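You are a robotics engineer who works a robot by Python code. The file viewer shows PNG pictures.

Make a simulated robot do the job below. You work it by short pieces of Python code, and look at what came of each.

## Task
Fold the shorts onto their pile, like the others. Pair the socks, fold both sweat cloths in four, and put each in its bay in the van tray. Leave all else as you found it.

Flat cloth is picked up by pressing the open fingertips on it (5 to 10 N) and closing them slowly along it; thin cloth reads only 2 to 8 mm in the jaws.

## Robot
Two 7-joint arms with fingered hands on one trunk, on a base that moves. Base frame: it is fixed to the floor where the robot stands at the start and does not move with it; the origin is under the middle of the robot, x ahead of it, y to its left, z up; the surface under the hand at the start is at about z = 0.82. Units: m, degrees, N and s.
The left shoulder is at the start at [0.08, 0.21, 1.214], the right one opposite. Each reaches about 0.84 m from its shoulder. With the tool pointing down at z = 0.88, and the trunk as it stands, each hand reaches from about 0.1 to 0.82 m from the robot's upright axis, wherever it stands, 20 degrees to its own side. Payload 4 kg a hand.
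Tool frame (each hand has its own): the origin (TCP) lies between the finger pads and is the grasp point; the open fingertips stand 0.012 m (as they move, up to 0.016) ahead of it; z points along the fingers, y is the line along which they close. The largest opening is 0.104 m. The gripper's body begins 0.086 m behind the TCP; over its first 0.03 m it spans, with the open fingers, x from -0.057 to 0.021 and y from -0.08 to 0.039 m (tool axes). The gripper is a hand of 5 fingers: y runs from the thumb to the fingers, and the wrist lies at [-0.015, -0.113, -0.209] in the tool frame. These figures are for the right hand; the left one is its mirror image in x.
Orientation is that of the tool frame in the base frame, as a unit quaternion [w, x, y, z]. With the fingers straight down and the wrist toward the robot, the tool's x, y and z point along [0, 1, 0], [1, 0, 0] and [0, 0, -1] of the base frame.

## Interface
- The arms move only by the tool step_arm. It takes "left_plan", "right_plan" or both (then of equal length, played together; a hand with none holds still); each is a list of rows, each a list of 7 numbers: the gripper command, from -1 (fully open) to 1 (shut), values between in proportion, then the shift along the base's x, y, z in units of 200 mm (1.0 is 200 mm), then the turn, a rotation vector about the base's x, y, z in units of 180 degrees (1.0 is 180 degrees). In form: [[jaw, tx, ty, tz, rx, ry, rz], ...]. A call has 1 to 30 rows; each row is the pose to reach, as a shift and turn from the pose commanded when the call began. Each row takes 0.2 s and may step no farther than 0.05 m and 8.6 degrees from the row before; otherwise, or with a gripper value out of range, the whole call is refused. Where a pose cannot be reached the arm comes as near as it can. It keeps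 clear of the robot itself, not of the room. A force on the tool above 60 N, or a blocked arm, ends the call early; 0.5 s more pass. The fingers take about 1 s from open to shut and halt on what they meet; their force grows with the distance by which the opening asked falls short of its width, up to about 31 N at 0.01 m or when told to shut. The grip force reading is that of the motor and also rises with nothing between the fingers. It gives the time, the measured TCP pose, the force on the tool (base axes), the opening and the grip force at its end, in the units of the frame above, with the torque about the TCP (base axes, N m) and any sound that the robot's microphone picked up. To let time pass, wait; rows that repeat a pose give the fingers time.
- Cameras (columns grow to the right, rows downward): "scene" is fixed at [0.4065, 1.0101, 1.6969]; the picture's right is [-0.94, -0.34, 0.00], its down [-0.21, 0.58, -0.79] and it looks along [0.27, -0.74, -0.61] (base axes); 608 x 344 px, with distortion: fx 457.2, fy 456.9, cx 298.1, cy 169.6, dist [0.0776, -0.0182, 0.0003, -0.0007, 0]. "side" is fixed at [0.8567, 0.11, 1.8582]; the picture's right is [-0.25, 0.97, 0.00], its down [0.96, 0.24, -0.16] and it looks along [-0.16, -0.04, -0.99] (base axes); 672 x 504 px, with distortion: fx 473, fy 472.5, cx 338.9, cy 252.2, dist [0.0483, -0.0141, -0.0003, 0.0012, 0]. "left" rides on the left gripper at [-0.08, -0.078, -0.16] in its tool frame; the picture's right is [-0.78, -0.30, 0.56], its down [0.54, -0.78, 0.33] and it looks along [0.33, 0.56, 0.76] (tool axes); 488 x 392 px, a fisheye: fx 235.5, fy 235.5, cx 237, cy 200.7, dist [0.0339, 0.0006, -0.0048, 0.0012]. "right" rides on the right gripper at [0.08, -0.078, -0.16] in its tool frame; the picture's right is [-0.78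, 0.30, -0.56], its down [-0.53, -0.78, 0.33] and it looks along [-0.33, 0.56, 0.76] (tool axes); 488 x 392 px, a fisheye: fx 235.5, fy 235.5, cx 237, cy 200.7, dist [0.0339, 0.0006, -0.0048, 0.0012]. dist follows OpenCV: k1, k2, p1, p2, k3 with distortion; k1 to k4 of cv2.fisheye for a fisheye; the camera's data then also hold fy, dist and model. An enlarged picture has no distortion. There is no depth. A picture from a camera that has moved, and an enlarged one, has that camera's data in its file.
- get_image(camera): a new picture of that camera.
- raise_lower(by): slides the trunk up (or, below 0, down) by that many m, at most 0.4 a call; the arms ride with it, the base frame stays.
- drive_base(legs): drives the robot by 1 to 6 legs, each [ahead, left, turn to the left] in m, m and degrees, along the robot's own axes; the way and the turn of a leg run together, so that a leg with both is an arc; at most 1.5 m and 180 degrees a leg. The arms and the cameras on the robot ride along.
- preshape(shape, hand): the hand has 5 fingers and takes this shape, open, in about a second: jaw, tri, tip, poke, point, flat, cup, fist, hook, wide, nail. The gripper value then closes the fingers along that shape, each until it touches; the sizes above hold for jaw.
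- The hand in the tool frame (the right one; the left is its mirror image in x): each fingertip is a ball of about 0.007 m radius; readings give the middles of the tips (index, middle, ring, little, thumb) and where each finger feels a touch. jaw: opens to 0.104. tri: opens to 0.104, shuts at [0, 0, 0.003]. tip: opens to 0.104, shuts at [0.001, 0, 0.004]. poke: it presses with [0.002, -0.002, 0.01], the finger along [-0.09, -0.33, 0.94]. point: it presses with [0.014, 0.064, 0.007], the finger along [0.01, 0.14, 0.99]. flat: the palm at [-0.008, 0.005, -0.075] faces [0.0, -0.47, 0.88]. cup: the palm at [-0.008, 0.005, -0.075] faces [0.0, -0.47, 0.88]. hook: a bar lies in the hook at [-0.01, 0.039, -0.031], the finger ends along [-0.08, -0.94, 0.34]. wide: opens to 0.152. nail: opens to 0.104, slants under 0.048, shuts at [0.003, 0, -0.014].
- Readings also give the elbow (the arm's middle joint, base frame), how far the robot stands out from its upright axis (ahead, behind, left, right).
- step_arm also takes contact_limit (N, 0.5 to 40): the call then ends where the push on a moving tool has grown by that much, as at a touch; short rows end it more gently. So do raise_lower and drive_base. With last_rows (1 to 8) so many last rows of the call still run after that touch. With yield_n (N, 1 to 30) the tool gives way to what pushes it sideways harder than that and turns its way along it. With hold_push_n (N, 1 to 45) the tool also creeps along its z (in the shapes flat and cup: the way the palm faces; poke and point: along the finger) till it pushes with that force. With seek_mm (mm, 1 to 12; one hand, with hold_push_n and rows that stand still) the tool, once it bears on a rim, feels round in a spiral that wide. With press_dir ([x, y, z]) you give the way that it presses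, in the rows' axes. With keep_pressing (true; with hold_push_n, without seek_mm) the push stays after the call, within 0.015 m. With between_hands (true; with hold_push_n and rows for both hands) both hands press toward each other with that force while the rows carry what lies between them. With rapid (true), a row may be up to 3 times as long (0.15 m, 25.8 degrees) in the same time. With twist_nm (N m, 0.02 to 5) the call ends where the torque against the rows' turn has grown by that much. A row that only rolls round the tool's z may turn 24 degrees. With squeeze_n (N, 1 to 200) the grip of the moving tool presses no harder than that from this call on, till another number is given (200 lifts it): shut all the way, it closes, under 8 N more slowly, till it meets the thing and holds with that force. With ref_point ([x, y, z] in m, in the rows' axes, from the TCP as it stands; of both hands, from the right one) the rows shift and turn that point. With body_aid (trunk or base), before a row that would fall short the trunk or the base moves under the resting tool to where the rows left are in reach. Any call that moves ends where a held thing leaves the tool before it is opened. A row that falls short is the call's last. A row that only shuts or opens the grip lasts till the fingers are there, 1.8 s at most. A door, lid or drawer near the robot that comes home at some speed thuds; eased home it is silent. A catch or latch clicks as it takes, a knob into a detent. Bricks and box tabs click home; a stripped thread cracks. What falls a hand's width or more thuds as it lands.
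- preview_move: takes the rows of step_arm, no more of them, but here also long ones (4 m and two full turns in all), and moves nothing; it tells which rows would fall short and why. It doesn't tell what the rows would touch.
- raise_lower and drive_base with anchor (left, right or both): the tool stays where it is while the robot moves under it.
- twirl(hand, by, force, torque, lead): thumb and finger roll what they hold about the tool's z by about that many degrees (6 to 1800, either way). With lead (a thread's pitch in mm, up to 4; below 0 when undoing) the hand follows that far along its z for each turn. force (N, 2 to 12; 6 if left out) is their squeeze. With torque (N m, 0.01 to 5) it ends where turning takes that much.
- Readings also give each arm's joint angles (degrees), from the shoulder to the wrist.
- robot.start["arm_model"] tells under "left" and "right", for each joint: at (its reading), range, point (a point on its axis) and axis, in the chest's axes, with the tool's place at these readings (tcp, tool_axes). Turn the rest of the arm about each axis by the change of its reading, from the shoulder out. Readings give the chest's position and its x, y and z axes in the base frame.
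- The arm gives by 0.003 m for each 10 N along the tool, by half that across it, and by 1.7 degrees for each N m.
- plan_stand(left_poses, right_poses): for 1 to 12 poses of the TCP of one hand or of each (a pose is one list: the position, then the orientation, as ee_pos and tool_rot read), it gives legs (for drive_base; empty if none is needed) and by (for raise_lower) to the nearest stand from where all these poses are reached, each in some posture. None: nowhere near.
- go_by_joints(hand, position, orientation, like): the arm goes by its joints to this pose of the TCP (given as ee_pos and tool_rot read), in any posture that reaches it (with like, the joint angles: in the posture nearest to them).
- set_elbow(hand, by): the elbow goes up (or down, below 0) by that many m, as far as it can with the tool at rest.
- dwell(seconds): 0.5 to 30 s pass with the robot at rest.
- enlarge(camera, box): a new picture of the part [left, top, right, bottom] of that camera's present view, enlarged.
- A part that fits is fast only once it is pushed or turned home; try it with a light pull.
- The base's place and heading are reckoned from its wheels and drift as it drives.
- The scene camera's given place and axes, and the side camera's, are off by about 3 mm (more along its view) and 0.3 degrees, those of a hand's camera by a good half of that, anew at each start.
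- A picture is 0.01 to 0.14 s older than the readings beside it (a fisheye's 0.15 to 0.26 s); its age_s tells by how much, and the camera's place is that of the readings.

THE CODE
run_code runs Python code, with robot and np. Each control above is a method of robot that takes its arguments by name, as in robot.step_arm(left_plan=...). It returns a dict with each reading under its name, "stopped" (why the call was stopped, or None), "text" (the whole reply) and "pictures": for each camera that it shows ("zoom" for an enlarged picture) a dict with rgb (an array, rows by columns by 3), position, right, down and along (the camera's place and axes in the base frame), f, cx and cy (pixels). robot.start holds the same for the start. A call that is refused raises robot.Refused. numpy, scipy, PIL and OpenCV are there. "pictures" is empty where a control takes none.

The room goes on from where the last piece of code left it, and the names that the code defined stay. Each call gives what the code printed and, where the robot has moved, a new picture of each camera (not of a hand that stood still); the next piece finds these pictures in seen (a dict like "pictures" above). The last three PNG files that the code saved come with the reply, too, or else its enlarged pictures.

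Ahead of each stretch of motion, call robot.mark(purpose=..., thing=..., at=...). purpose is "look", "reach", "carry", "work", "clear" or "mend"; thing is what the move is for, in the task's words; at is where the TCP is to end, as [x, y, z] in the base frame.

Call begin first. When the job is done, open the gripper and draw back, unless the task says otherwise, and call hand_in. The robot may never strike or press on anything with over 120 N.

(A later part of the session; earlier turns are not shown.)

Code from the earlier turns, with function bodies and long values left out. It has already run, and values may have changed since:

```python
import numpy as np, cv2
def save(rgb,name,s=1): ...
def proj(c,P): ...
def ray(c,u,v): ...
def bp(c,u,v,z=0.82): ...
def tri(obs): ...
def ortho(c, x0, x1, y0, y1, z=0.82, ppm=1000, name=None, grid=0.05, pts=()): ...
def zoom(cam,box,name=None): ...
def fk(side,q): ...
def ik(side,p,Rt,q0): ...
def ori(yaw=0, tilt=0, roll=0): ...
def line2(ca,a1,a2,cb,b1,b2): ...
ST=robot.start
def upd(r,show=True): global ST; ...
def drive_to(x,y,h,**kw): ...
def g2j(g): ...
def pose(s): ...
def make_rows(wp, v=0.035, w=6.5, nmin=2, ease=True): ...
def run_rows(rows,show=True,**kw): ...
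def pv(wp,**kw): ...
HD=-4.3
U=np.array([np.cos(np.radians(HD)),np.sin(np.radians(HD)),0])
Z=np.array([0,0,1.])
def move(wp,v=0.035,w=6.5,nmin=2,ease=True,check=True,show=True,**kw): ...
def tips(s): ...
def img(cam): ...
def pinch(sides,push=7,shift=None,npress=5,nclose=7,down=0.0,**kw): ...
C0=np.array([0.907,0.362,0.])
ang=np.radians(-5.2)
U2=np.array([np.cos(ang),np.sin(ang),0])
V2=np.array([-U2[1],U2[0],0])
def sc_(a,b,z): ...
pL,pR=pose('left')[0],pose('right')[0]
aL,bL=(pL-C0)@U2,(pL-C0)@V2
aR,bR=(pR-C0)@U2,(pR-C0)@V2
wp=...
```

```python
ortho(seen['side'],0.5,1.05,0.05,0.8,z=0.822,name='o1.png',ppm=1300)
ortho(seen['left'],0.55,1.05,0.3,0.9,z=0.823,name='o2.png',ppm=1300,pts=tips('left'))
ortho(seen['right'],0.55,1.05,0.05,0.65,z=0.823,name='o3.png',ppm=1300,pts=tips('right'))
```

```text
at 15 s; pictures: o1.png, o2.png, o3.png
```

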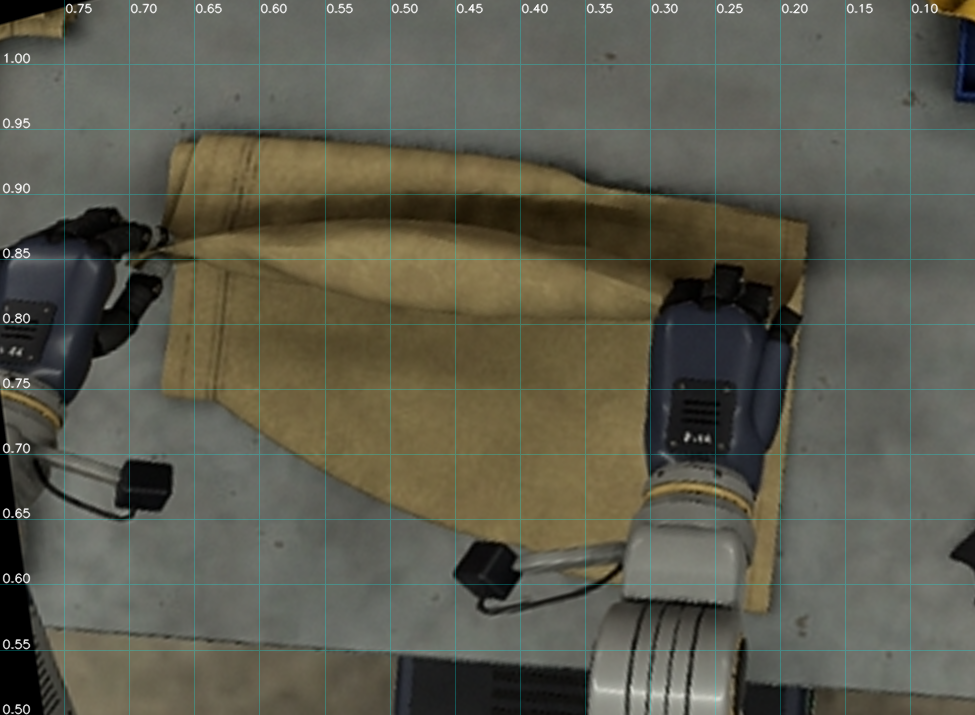

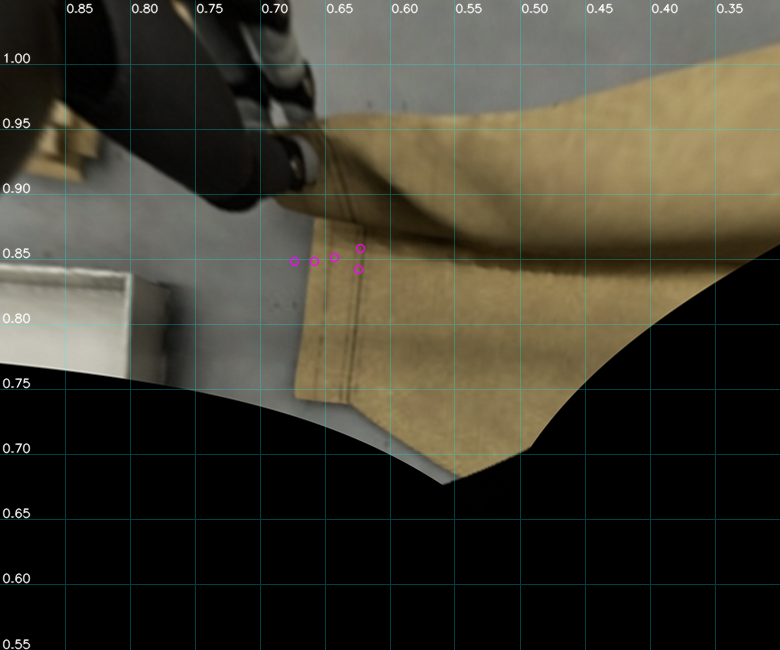

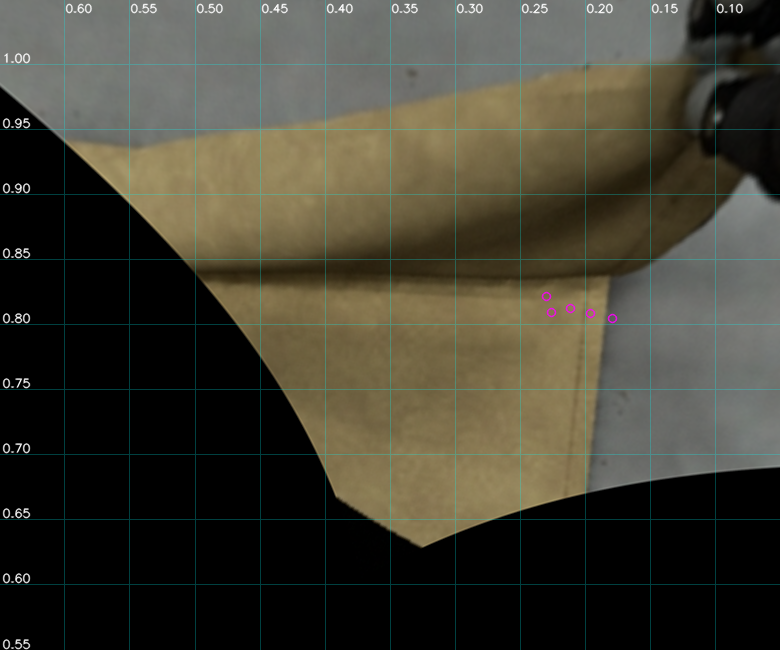

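```python
zoom('left',[190,180,330,320],'z1.png');zoom('side',[540,330,672,450],'z2.png');zoom('scene',[180,120,320,260],'z3.png');
```

```text
at 16 s; pictures: z1.png, z2.png, z3.png
```

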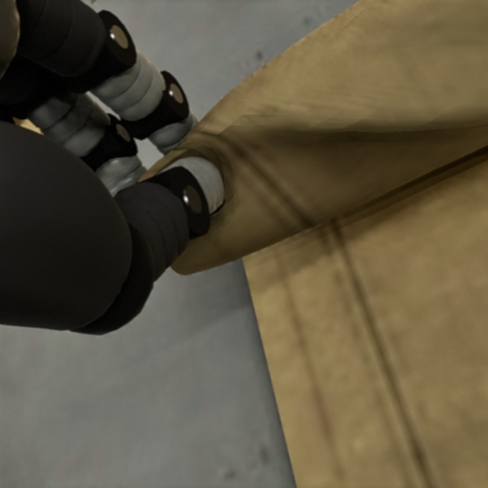

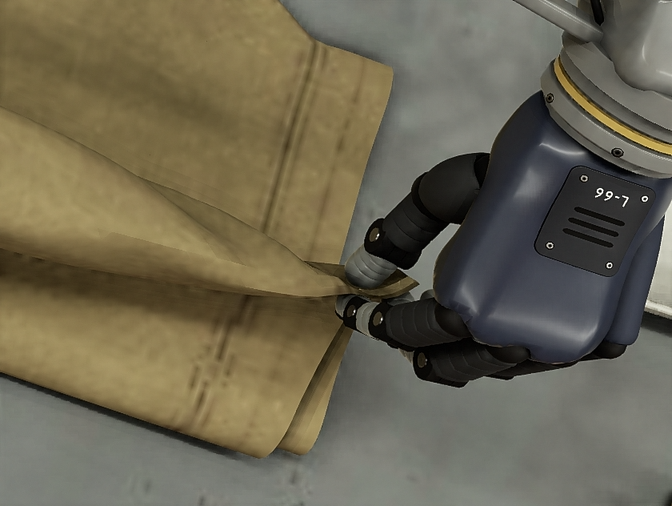

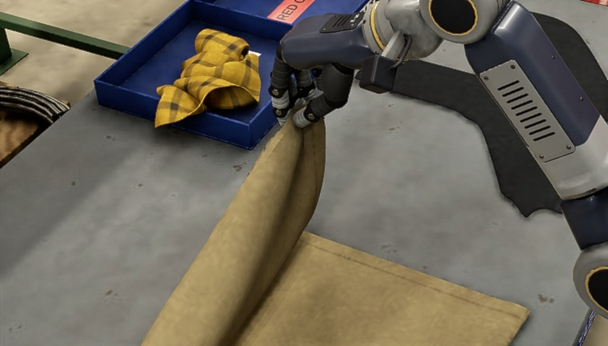

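```python
robot.mark(purpose='work',thing='shorts',at=[0.785,0.638,0.85])
wp={'left':[([0.805,0.636,0.885],ori(HD,21),1),([0.785,0.638,0.85],ori(HD,27),1)],
    'right':[([0.69,0.232,0.945],ori(HD,21),1),([0.625,0.238,0.852],ori(HD,27),1)]}
r=move(wp,v=0.028)
def views(x0,x1,y0,y1,z=0.823,cams=('side','left','right'),ppm=1300):
    out={}
    for i,c in enumerate(cams):
        out[c]=img(c);ortho(out[c],x0,x1,y0,y1,z=z,name='o%d.png'%(i+1),ppm=ppm,pts=np.r_[tips('left'),tips('right')])
    return out
v_=views(0.5,1.05,0.05,0.8)
```

```text
left [0.7852 0.6384 0.8492] F [1.0, -0.5, -0.6] gap 0.0026 grip 30.6 elb [0.294 0.676 0.918] q [  3.  -9.  -0. 107.   4. -35.  -5.]
right [0.6249 0.2377 0.8536] F [0.6, 0.7, -0.8] gap 0.0024 grip 31.4 elb [0.13  0.283 0.989] q [  3. -38.   2. 124.  12. -23. -12.]
t 18.8 base [0.2642, 0.4709, -4.6] chest z 1.2131 stopped None
at 19 s; pictures: scene, right, left, side, o1.png, o2.png, o3.png
```

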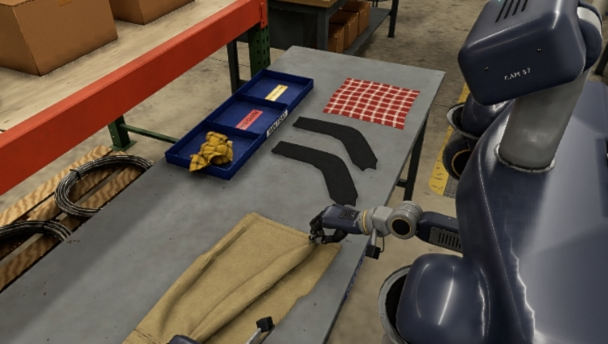

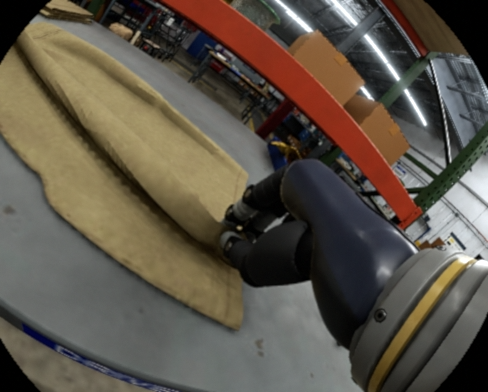

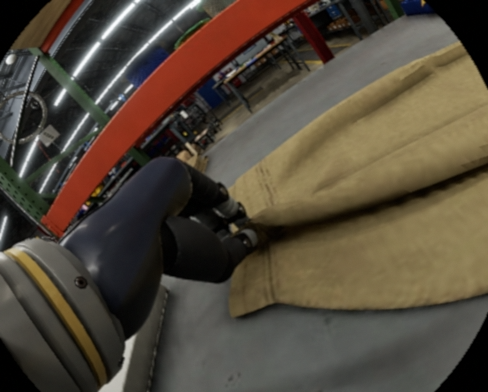

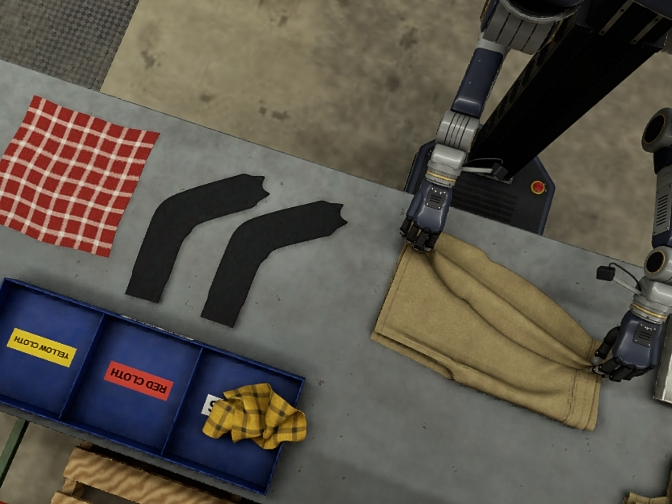

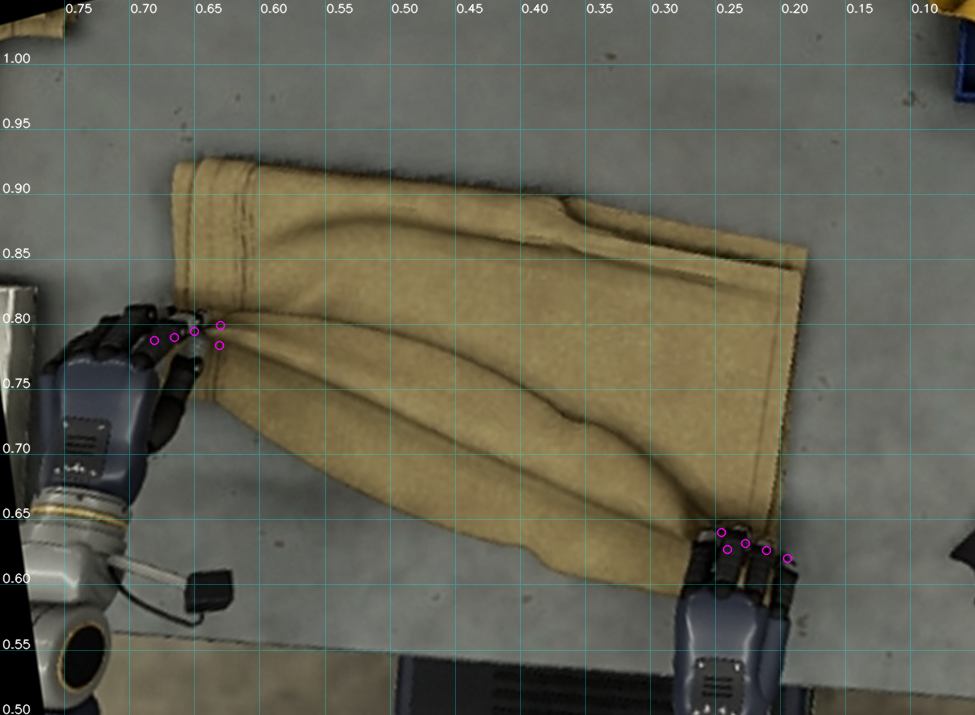

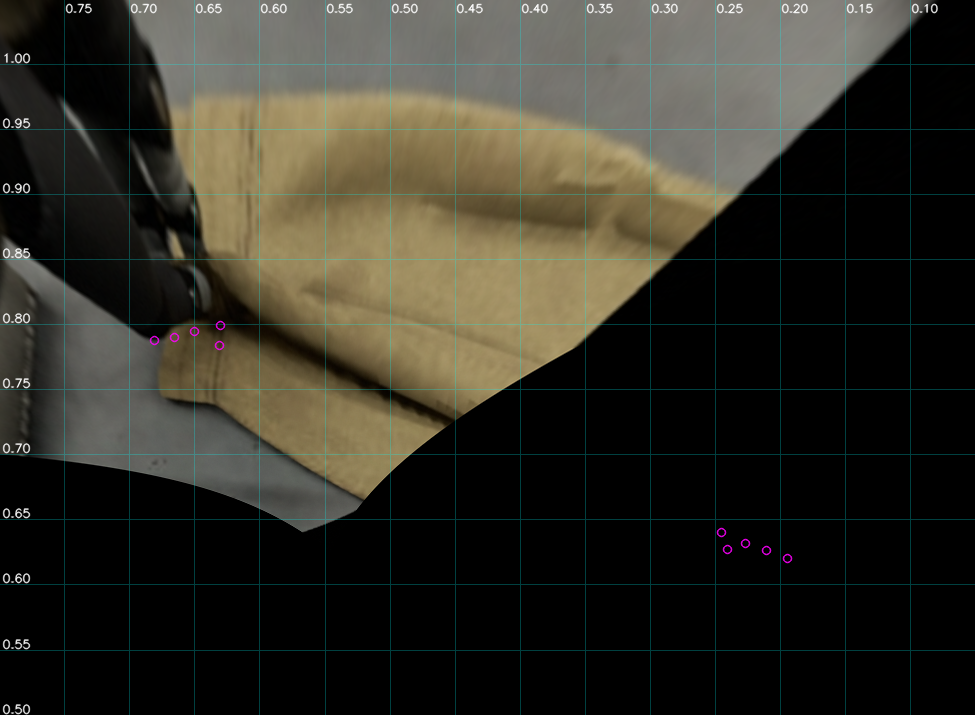

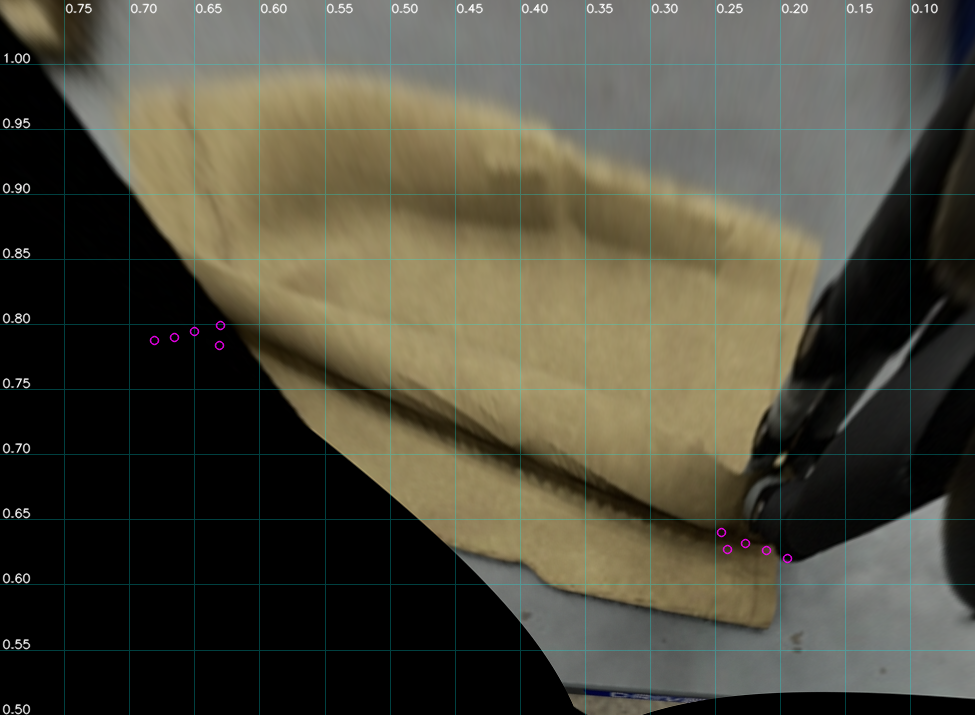

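```python
pL,pR=pose('left')[0],pose('right')[0]
j30=g2j(0.03)
robot.mark(purpose='clear',thing='shorts',at=(pL-U*0.045).tolist())
wp={'left':[(pL-U*0.016-Z*0.001,ori(HD,19),j30),(pL-U*0.045-Z*0.002,ori(HD,14),j30)],
    'right':[(pR-U*0.016-Z*0.004,ori(HD,20),j30),(pR-U*0.040-Z*0.005,ori(HD,16),j30)]}
r=move(wp,v=0.01,w=3)
v_=views(0.5,1.05,0.05,0.8,cams=('side',))
```

```text
left [0.7406 0.6407 0.8489] F [0.7, 0.2, -0.6] gap 0.0295 grip 0.0 elb [0.301 0.678 0.918] q [  3.  -8.  -1. 115.   1. -56.  -2.]
right [0.5849 0.2403 0.8461] F [-0.3, -0.2, -0.3] gap 0.0287 grip 0.0 elb [0.119 0.298 0.997] q [  5. -41.   1. 130.   9. -36. -11.]
t 21.4 base [0.2642, 0.4709, -4.6] chest z 1.2131 stopped None
at 21 s; pictures: scene, right, left, side, o1.png
```

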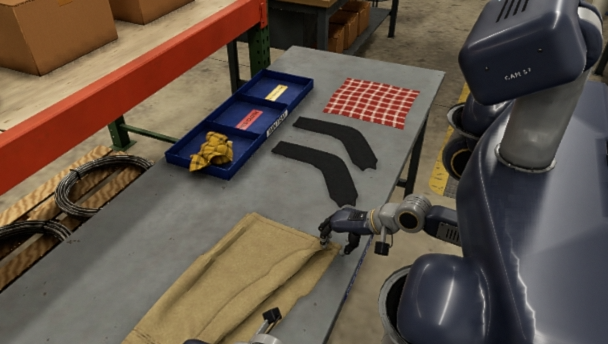

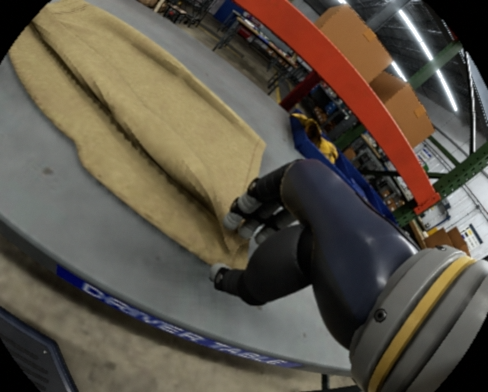

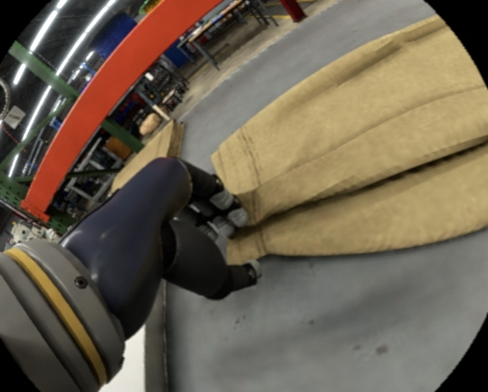

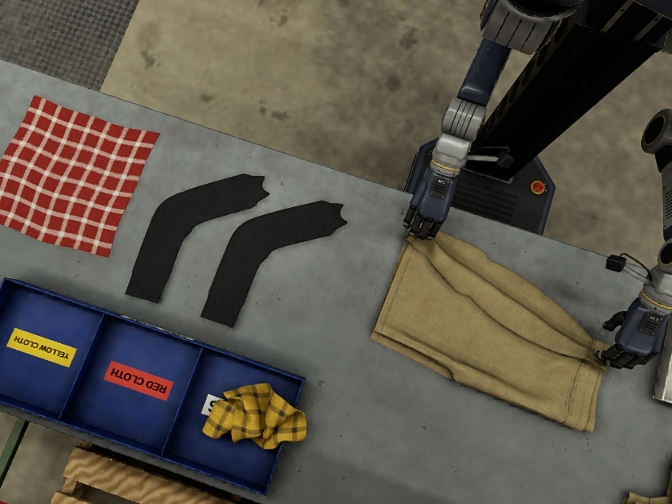

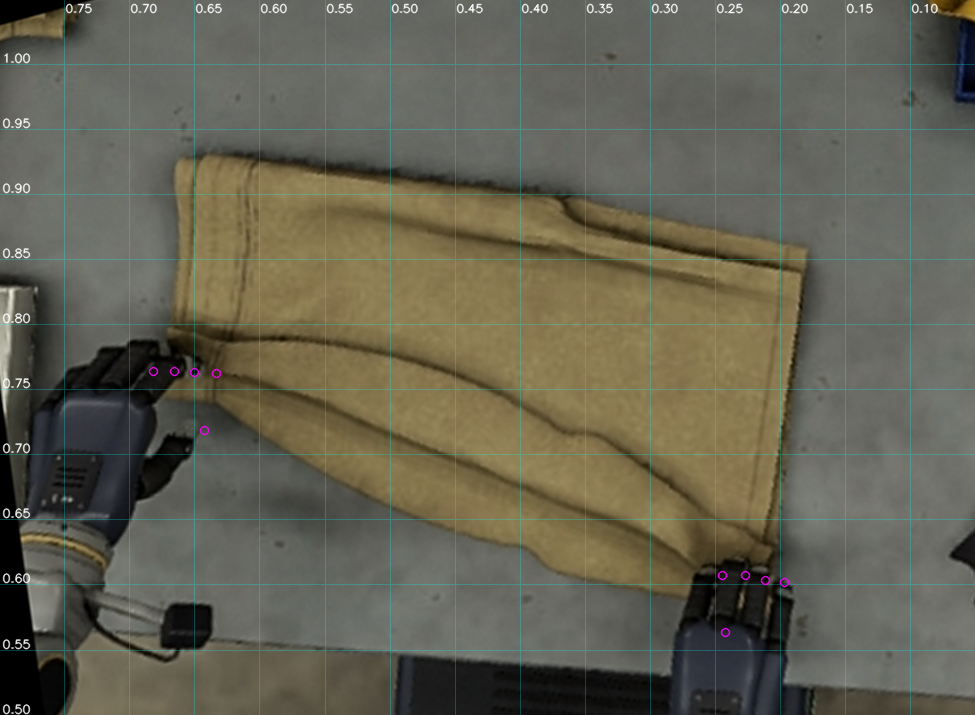

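```python
zA=zoom('side',[400,220,630,400],'z1.png');zB=zoom('left',[190,130,380,300],'z2.png');zC=zoom('right',[100,110,290,290],'z3.png');
```

```text
at 21 s; pictures: z1.png, z2.png, z3.png
```

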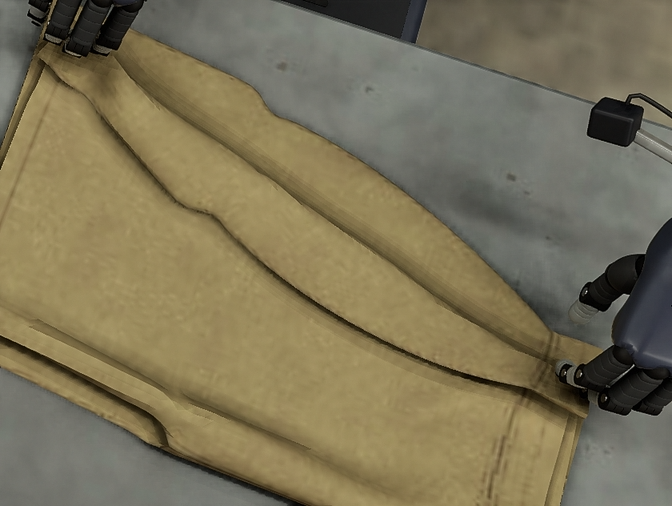

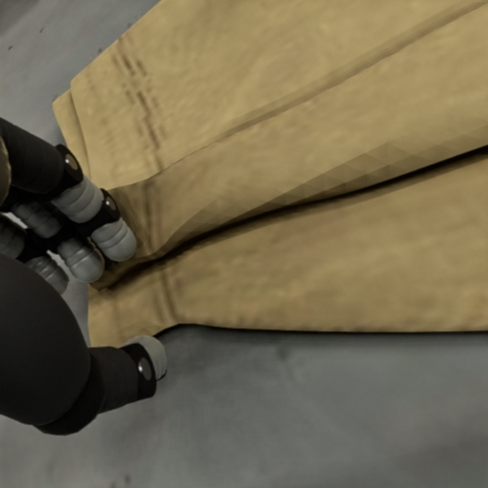

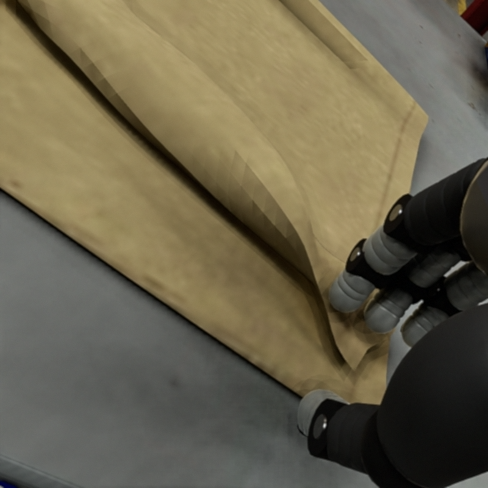

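```python
pL,pR=pose('left')[0],pose('right')[0]
robot.mark(purpose='mend',thing='shorts',at=[0.80,0.525,0.868])
wp={'left':[(pL+Z*0.03+U*0.005,ori(-8,14),j30),([0.80,0.527,0.872],ori(-18,5),1)],
    'right':[(pR+Z*0.03+U*0.01,ori(-8,16),j30),([0.712,0.303,0.872],ori(-18,5),1)]}
r=move(wp,v=0.03)
v_=views(0.5,1.05,0.05,0.8,z=0.83)
```

```text
left [0.7982 0.5281 0.8722] F [-0.6, 0.4, 0.5] gap 0.0 grip 0.0 elb [0.433 0.663 0.92 ] q [ -6.  17.  -7.  99.   2. -74.   1.]
right [0.7115 0.3028 0.8738] F [0.2, -0.1, 0.4] gap 0.0001 grip 17.9 elb [0.344 0.243 0.913] q [ 14.   6. -37. 113. -20. -83.  33.]
t 23.3 base [0.2642, 0.4709, -4.6] chest z 1.214 stopped None
at 23 s; pictures: scene, right, left, side, o1.png, o2.png, o3.png
```

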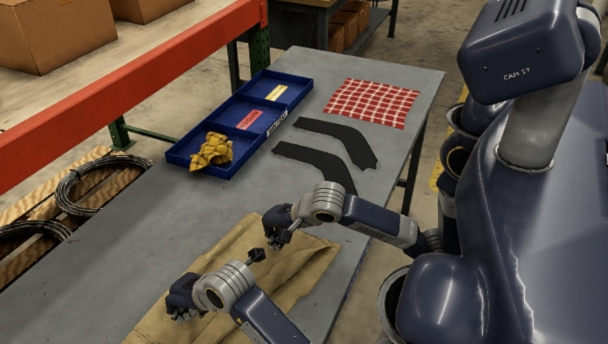

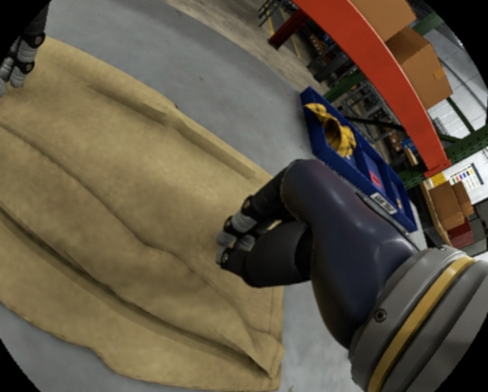

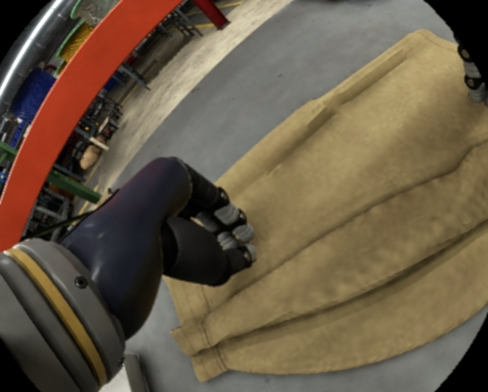

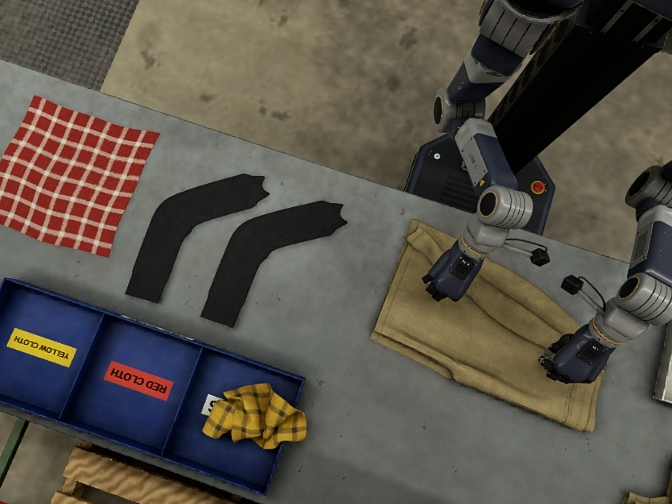

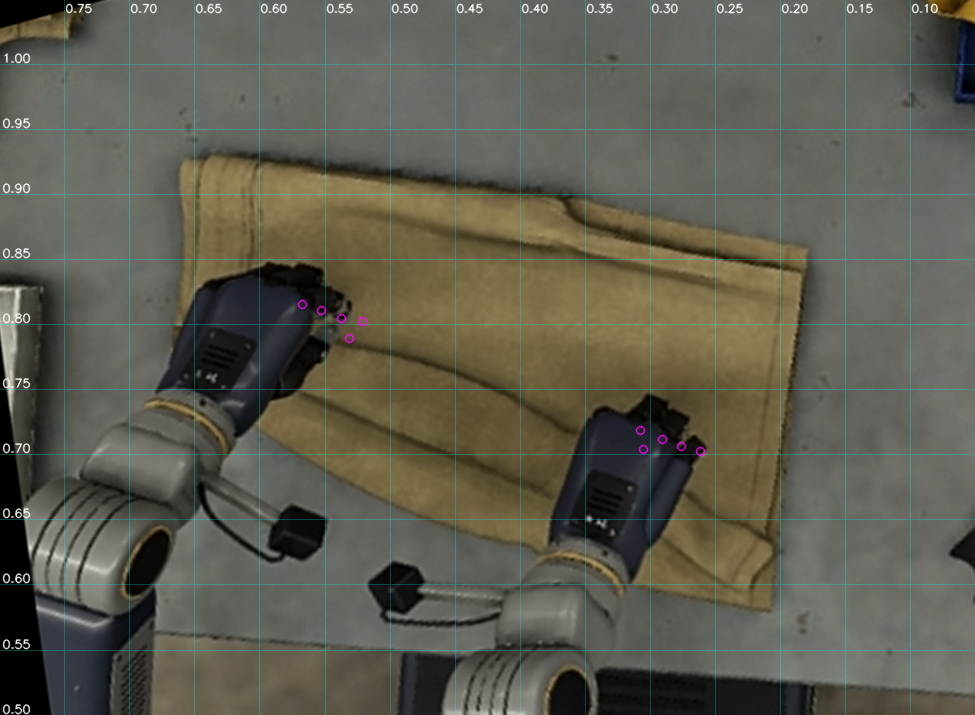

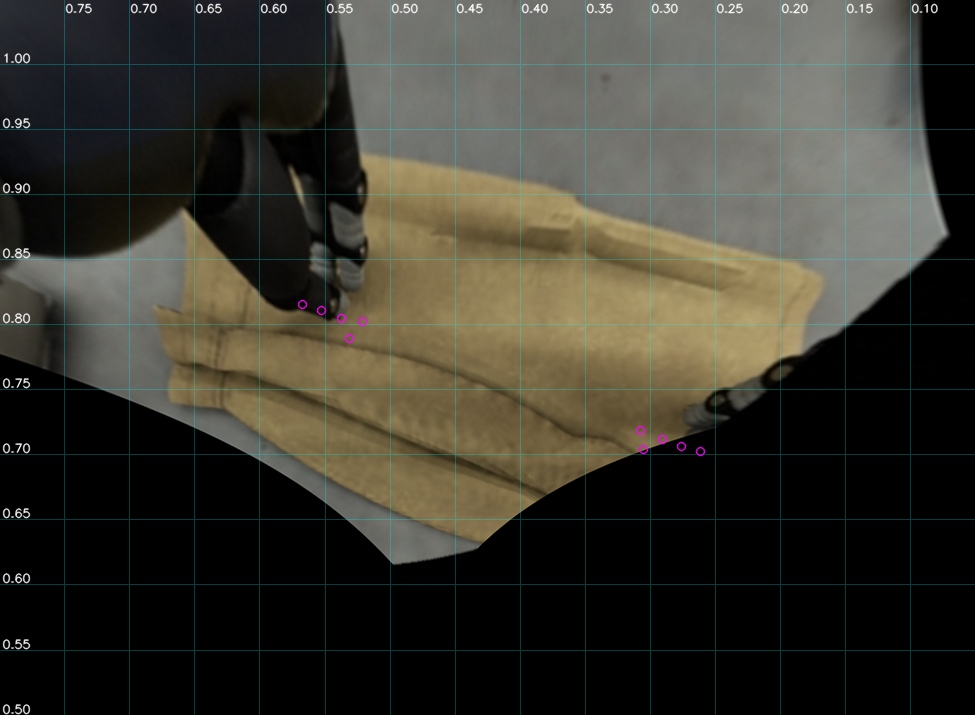

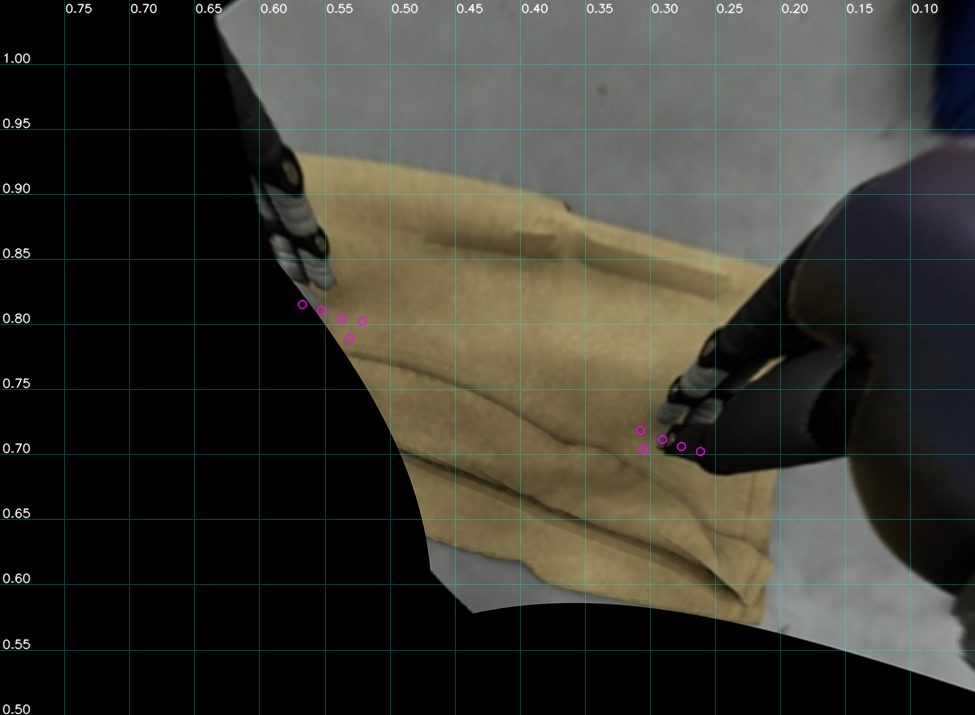

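```python
dS=np.array([-0.927,0.376,0])
sL=np.array([0.803,0.526,0.839]);sR=np.array([0.713,0.303,0.839])
robot.mark(purpose='mend',thing='shorts',at=(sL+dS*.07).tolist())
wp={'left':[(sL+Z*0.004,ori(-18,3),1),(sL+dS*.015,None,1),(sL+dS*.07,None,1)],
    'right':[(sR+Z*0.004,ori(-18,3),1),(sR+dS*.015,None,1),(sR+dS*.065,None,1)]}
r=move(wp,v=0.012)
v_=views(0.5,1.05,0.05,0.8,z=0.83)
```

```text
left [0.7394 0.5526 0.8396] F [-0.4, -1.0, 0.6] gap 0.0 grip 30.8 elb [0.365 0.68  0.913] q [ -5.   4.  -6. 108.   2. -72.  -3.]
right [0.6547 0.3299 0.8383] F [-0.6, -0.4, -0.3] gap 0.0001 grip 31.0 elb [0.269 0.26  0.921] q [ 12.  -8. -38. 116. -29. -77.  36.]
t 25.9 base [0.2642, 0.4709, -4.6] chest z 1.2125 stopped None
at 27 s; pictures: scene, right, left, side, o1.png, o2.png, o3.png
```

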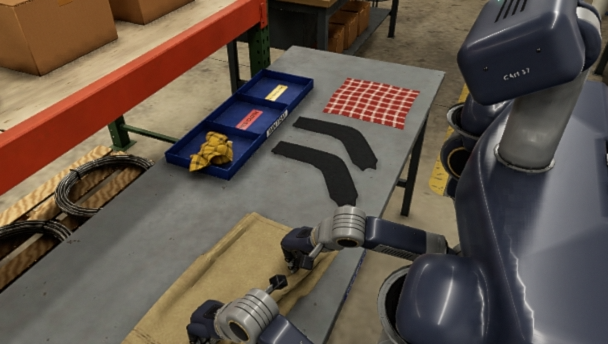

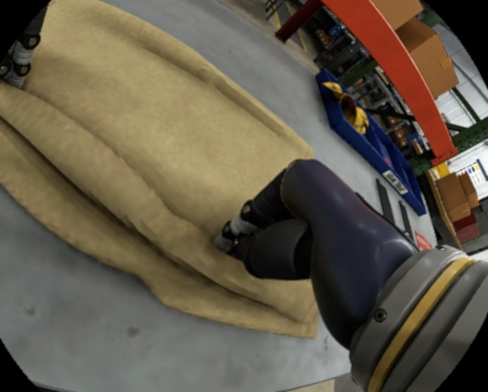

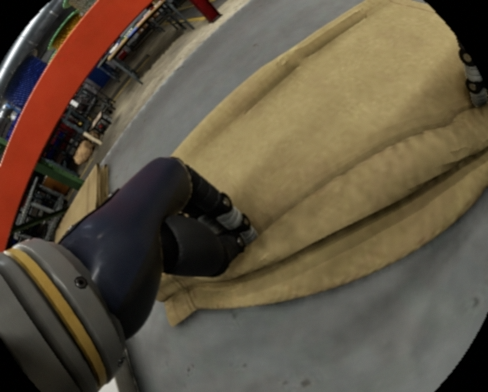

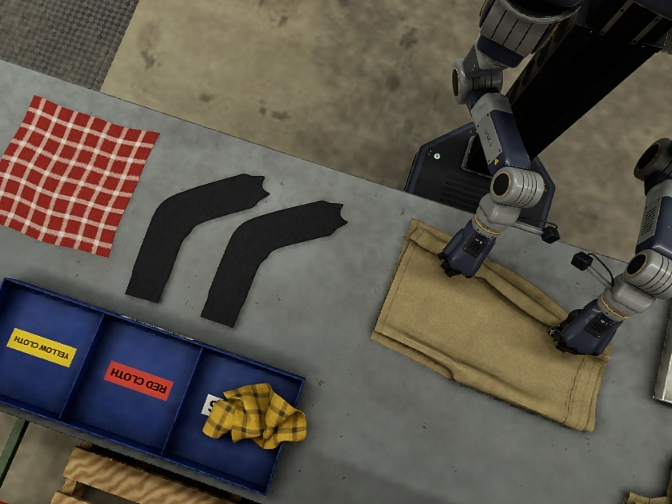

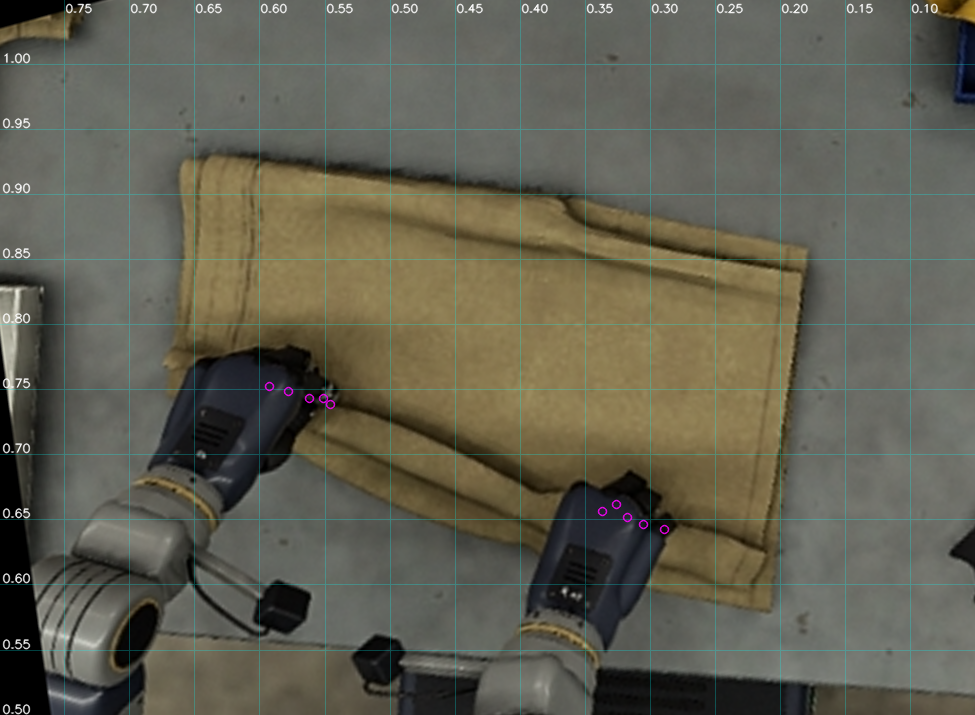

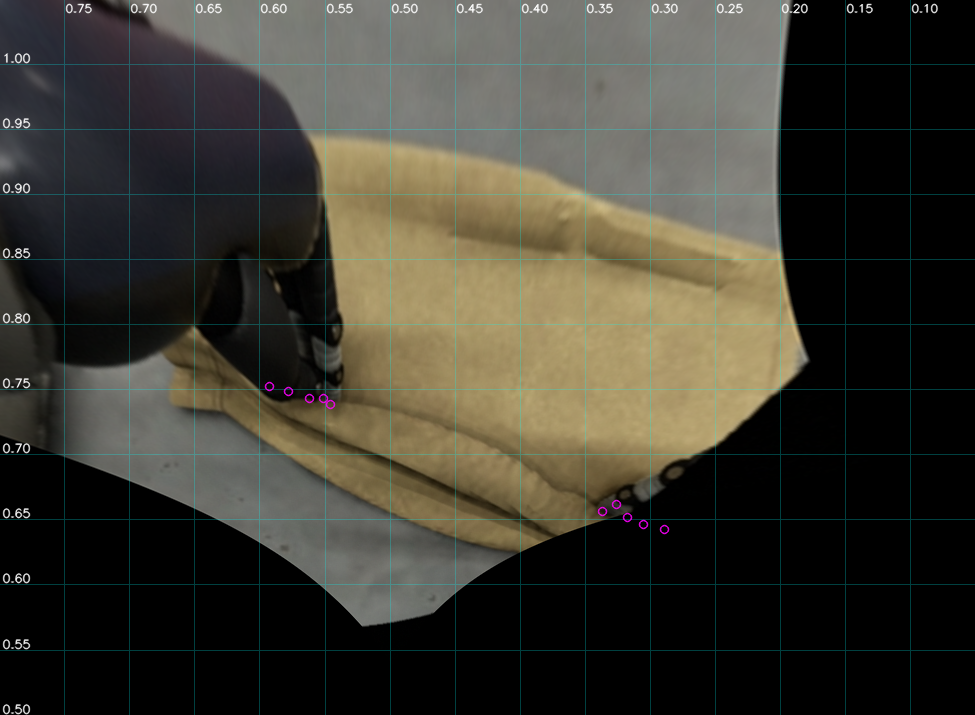

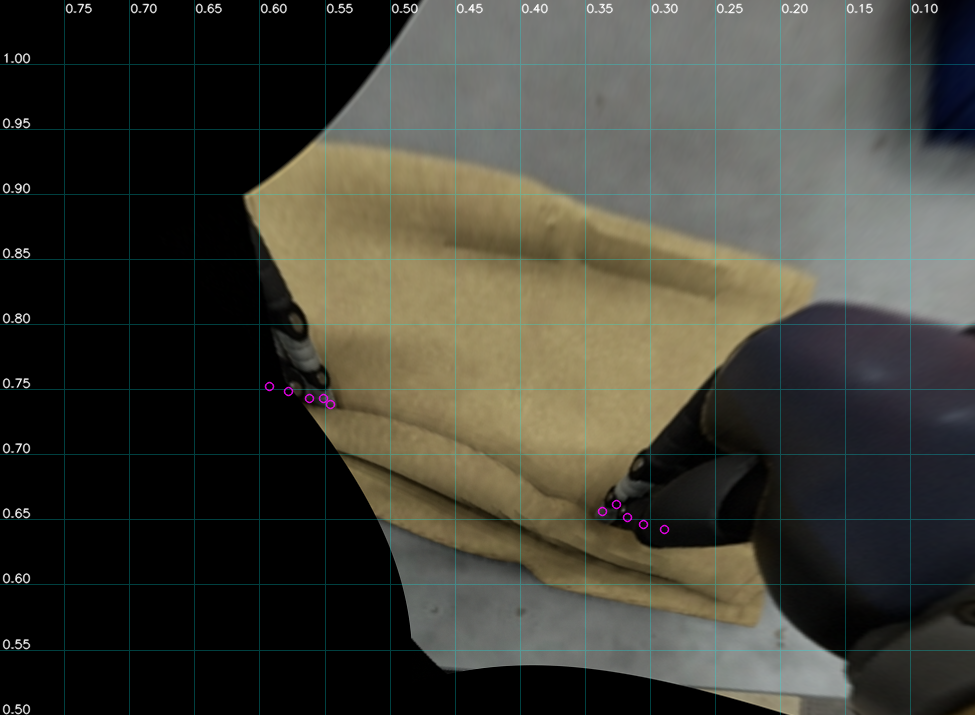

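```python
robot.mark(purpose='mend',thing='shorts',at=(sL+dS*.135).tolist())
wp={'left':[(sL+dS*.135+Z*.001,None,1)],'right':[(sR+dS*.128+Z*.001,ori(-14,6),1)]}
r=move(wp,v=0.012)
v_=views(0.5,1.05,0.05,0.8,z=0.83)
```

```text
left [0.6784 0.5763 0.838 ] F [0.4, 0.3, -0.7] gap 0.0 grip 30.9 elb [0.293 0.688 0.919] q [ -3.  -9.  -4. 119.   4. -70.  -6.]
right [0.5926 0.3493 0.8393] F [0.7, 0.3, 0.5] gap 0.0001 grip 30.9 elb [0.187 0.278 0.949] q [  8. -25. -39. 124. -40. -68.  36.]
t 29.5 base [0.2642, 0.4709, -4.6] chest z 1.2134 stopped None
at 31 s; pictures: scene, right, left, side, o1.png, o2.png, o3.png
```

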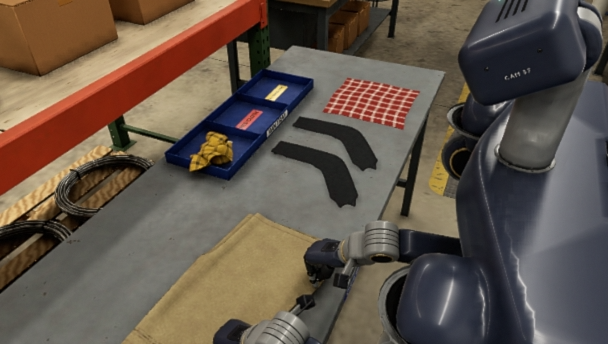

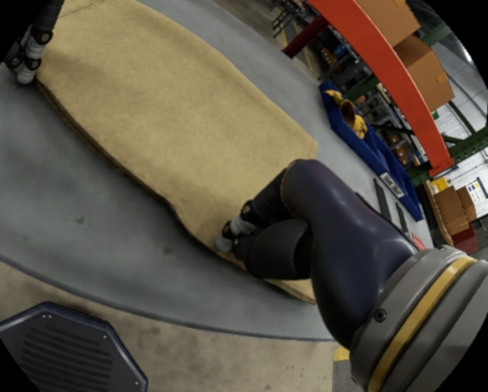

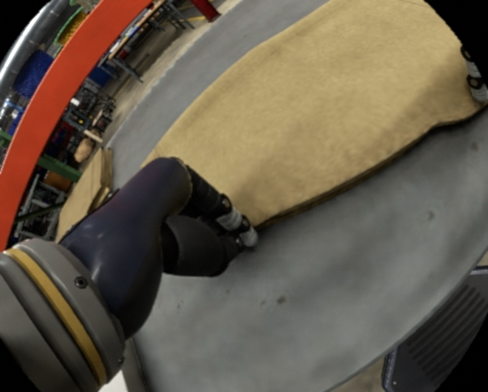

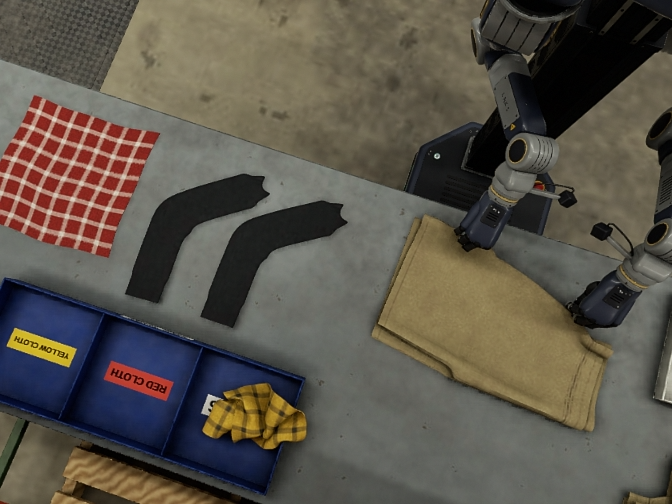

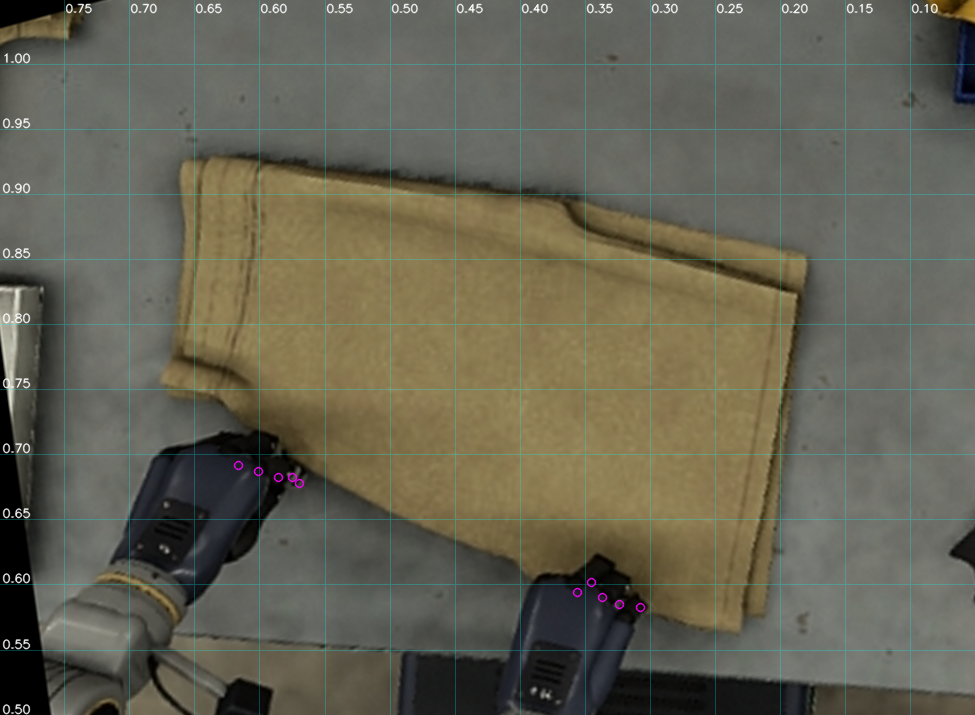

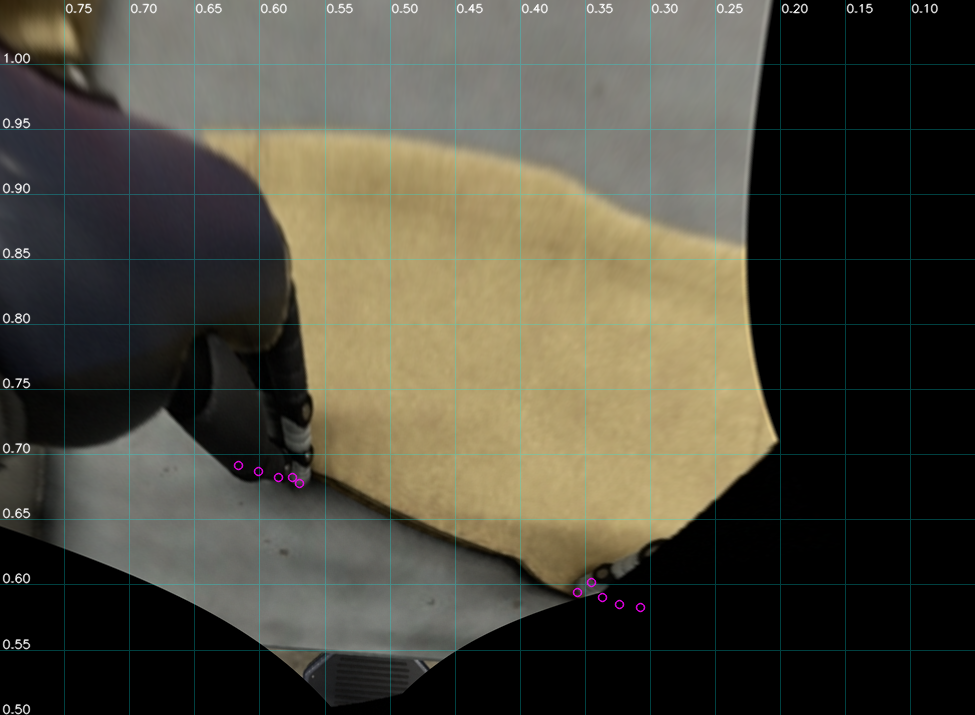

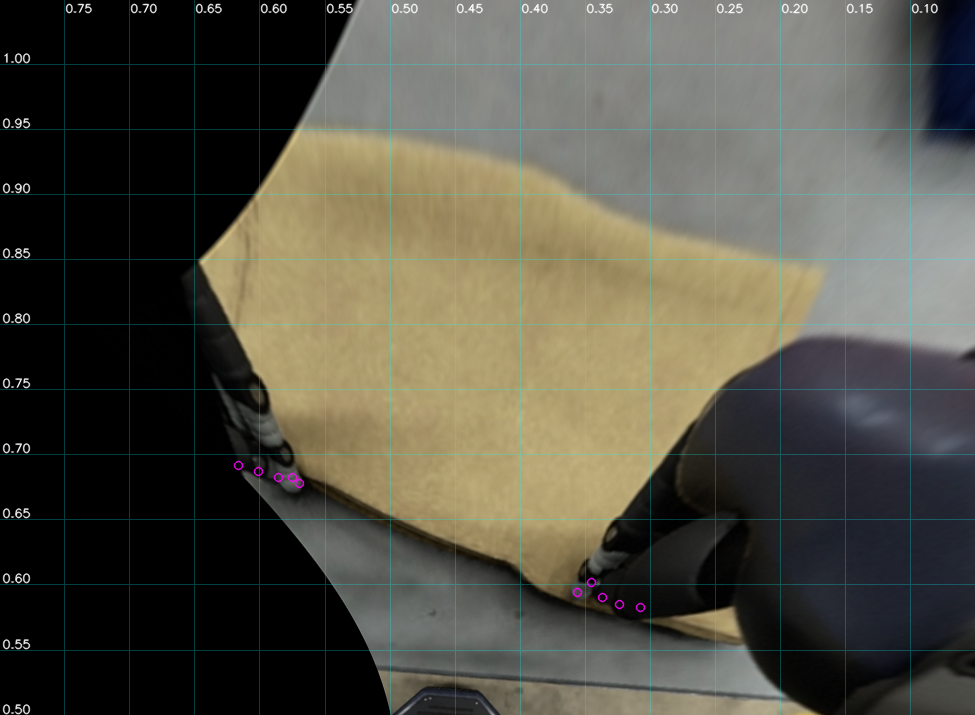

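```python
zA=zoom('side',[550,310,640,440],'z1.png');zC=zoom('right',[0,0,130,110],'z3.png');zB=zoom('scene',[100,190,360,344],'z2.png')
```

```text
at 33 s; pictures: z1.png, z3.png, z2.png
```

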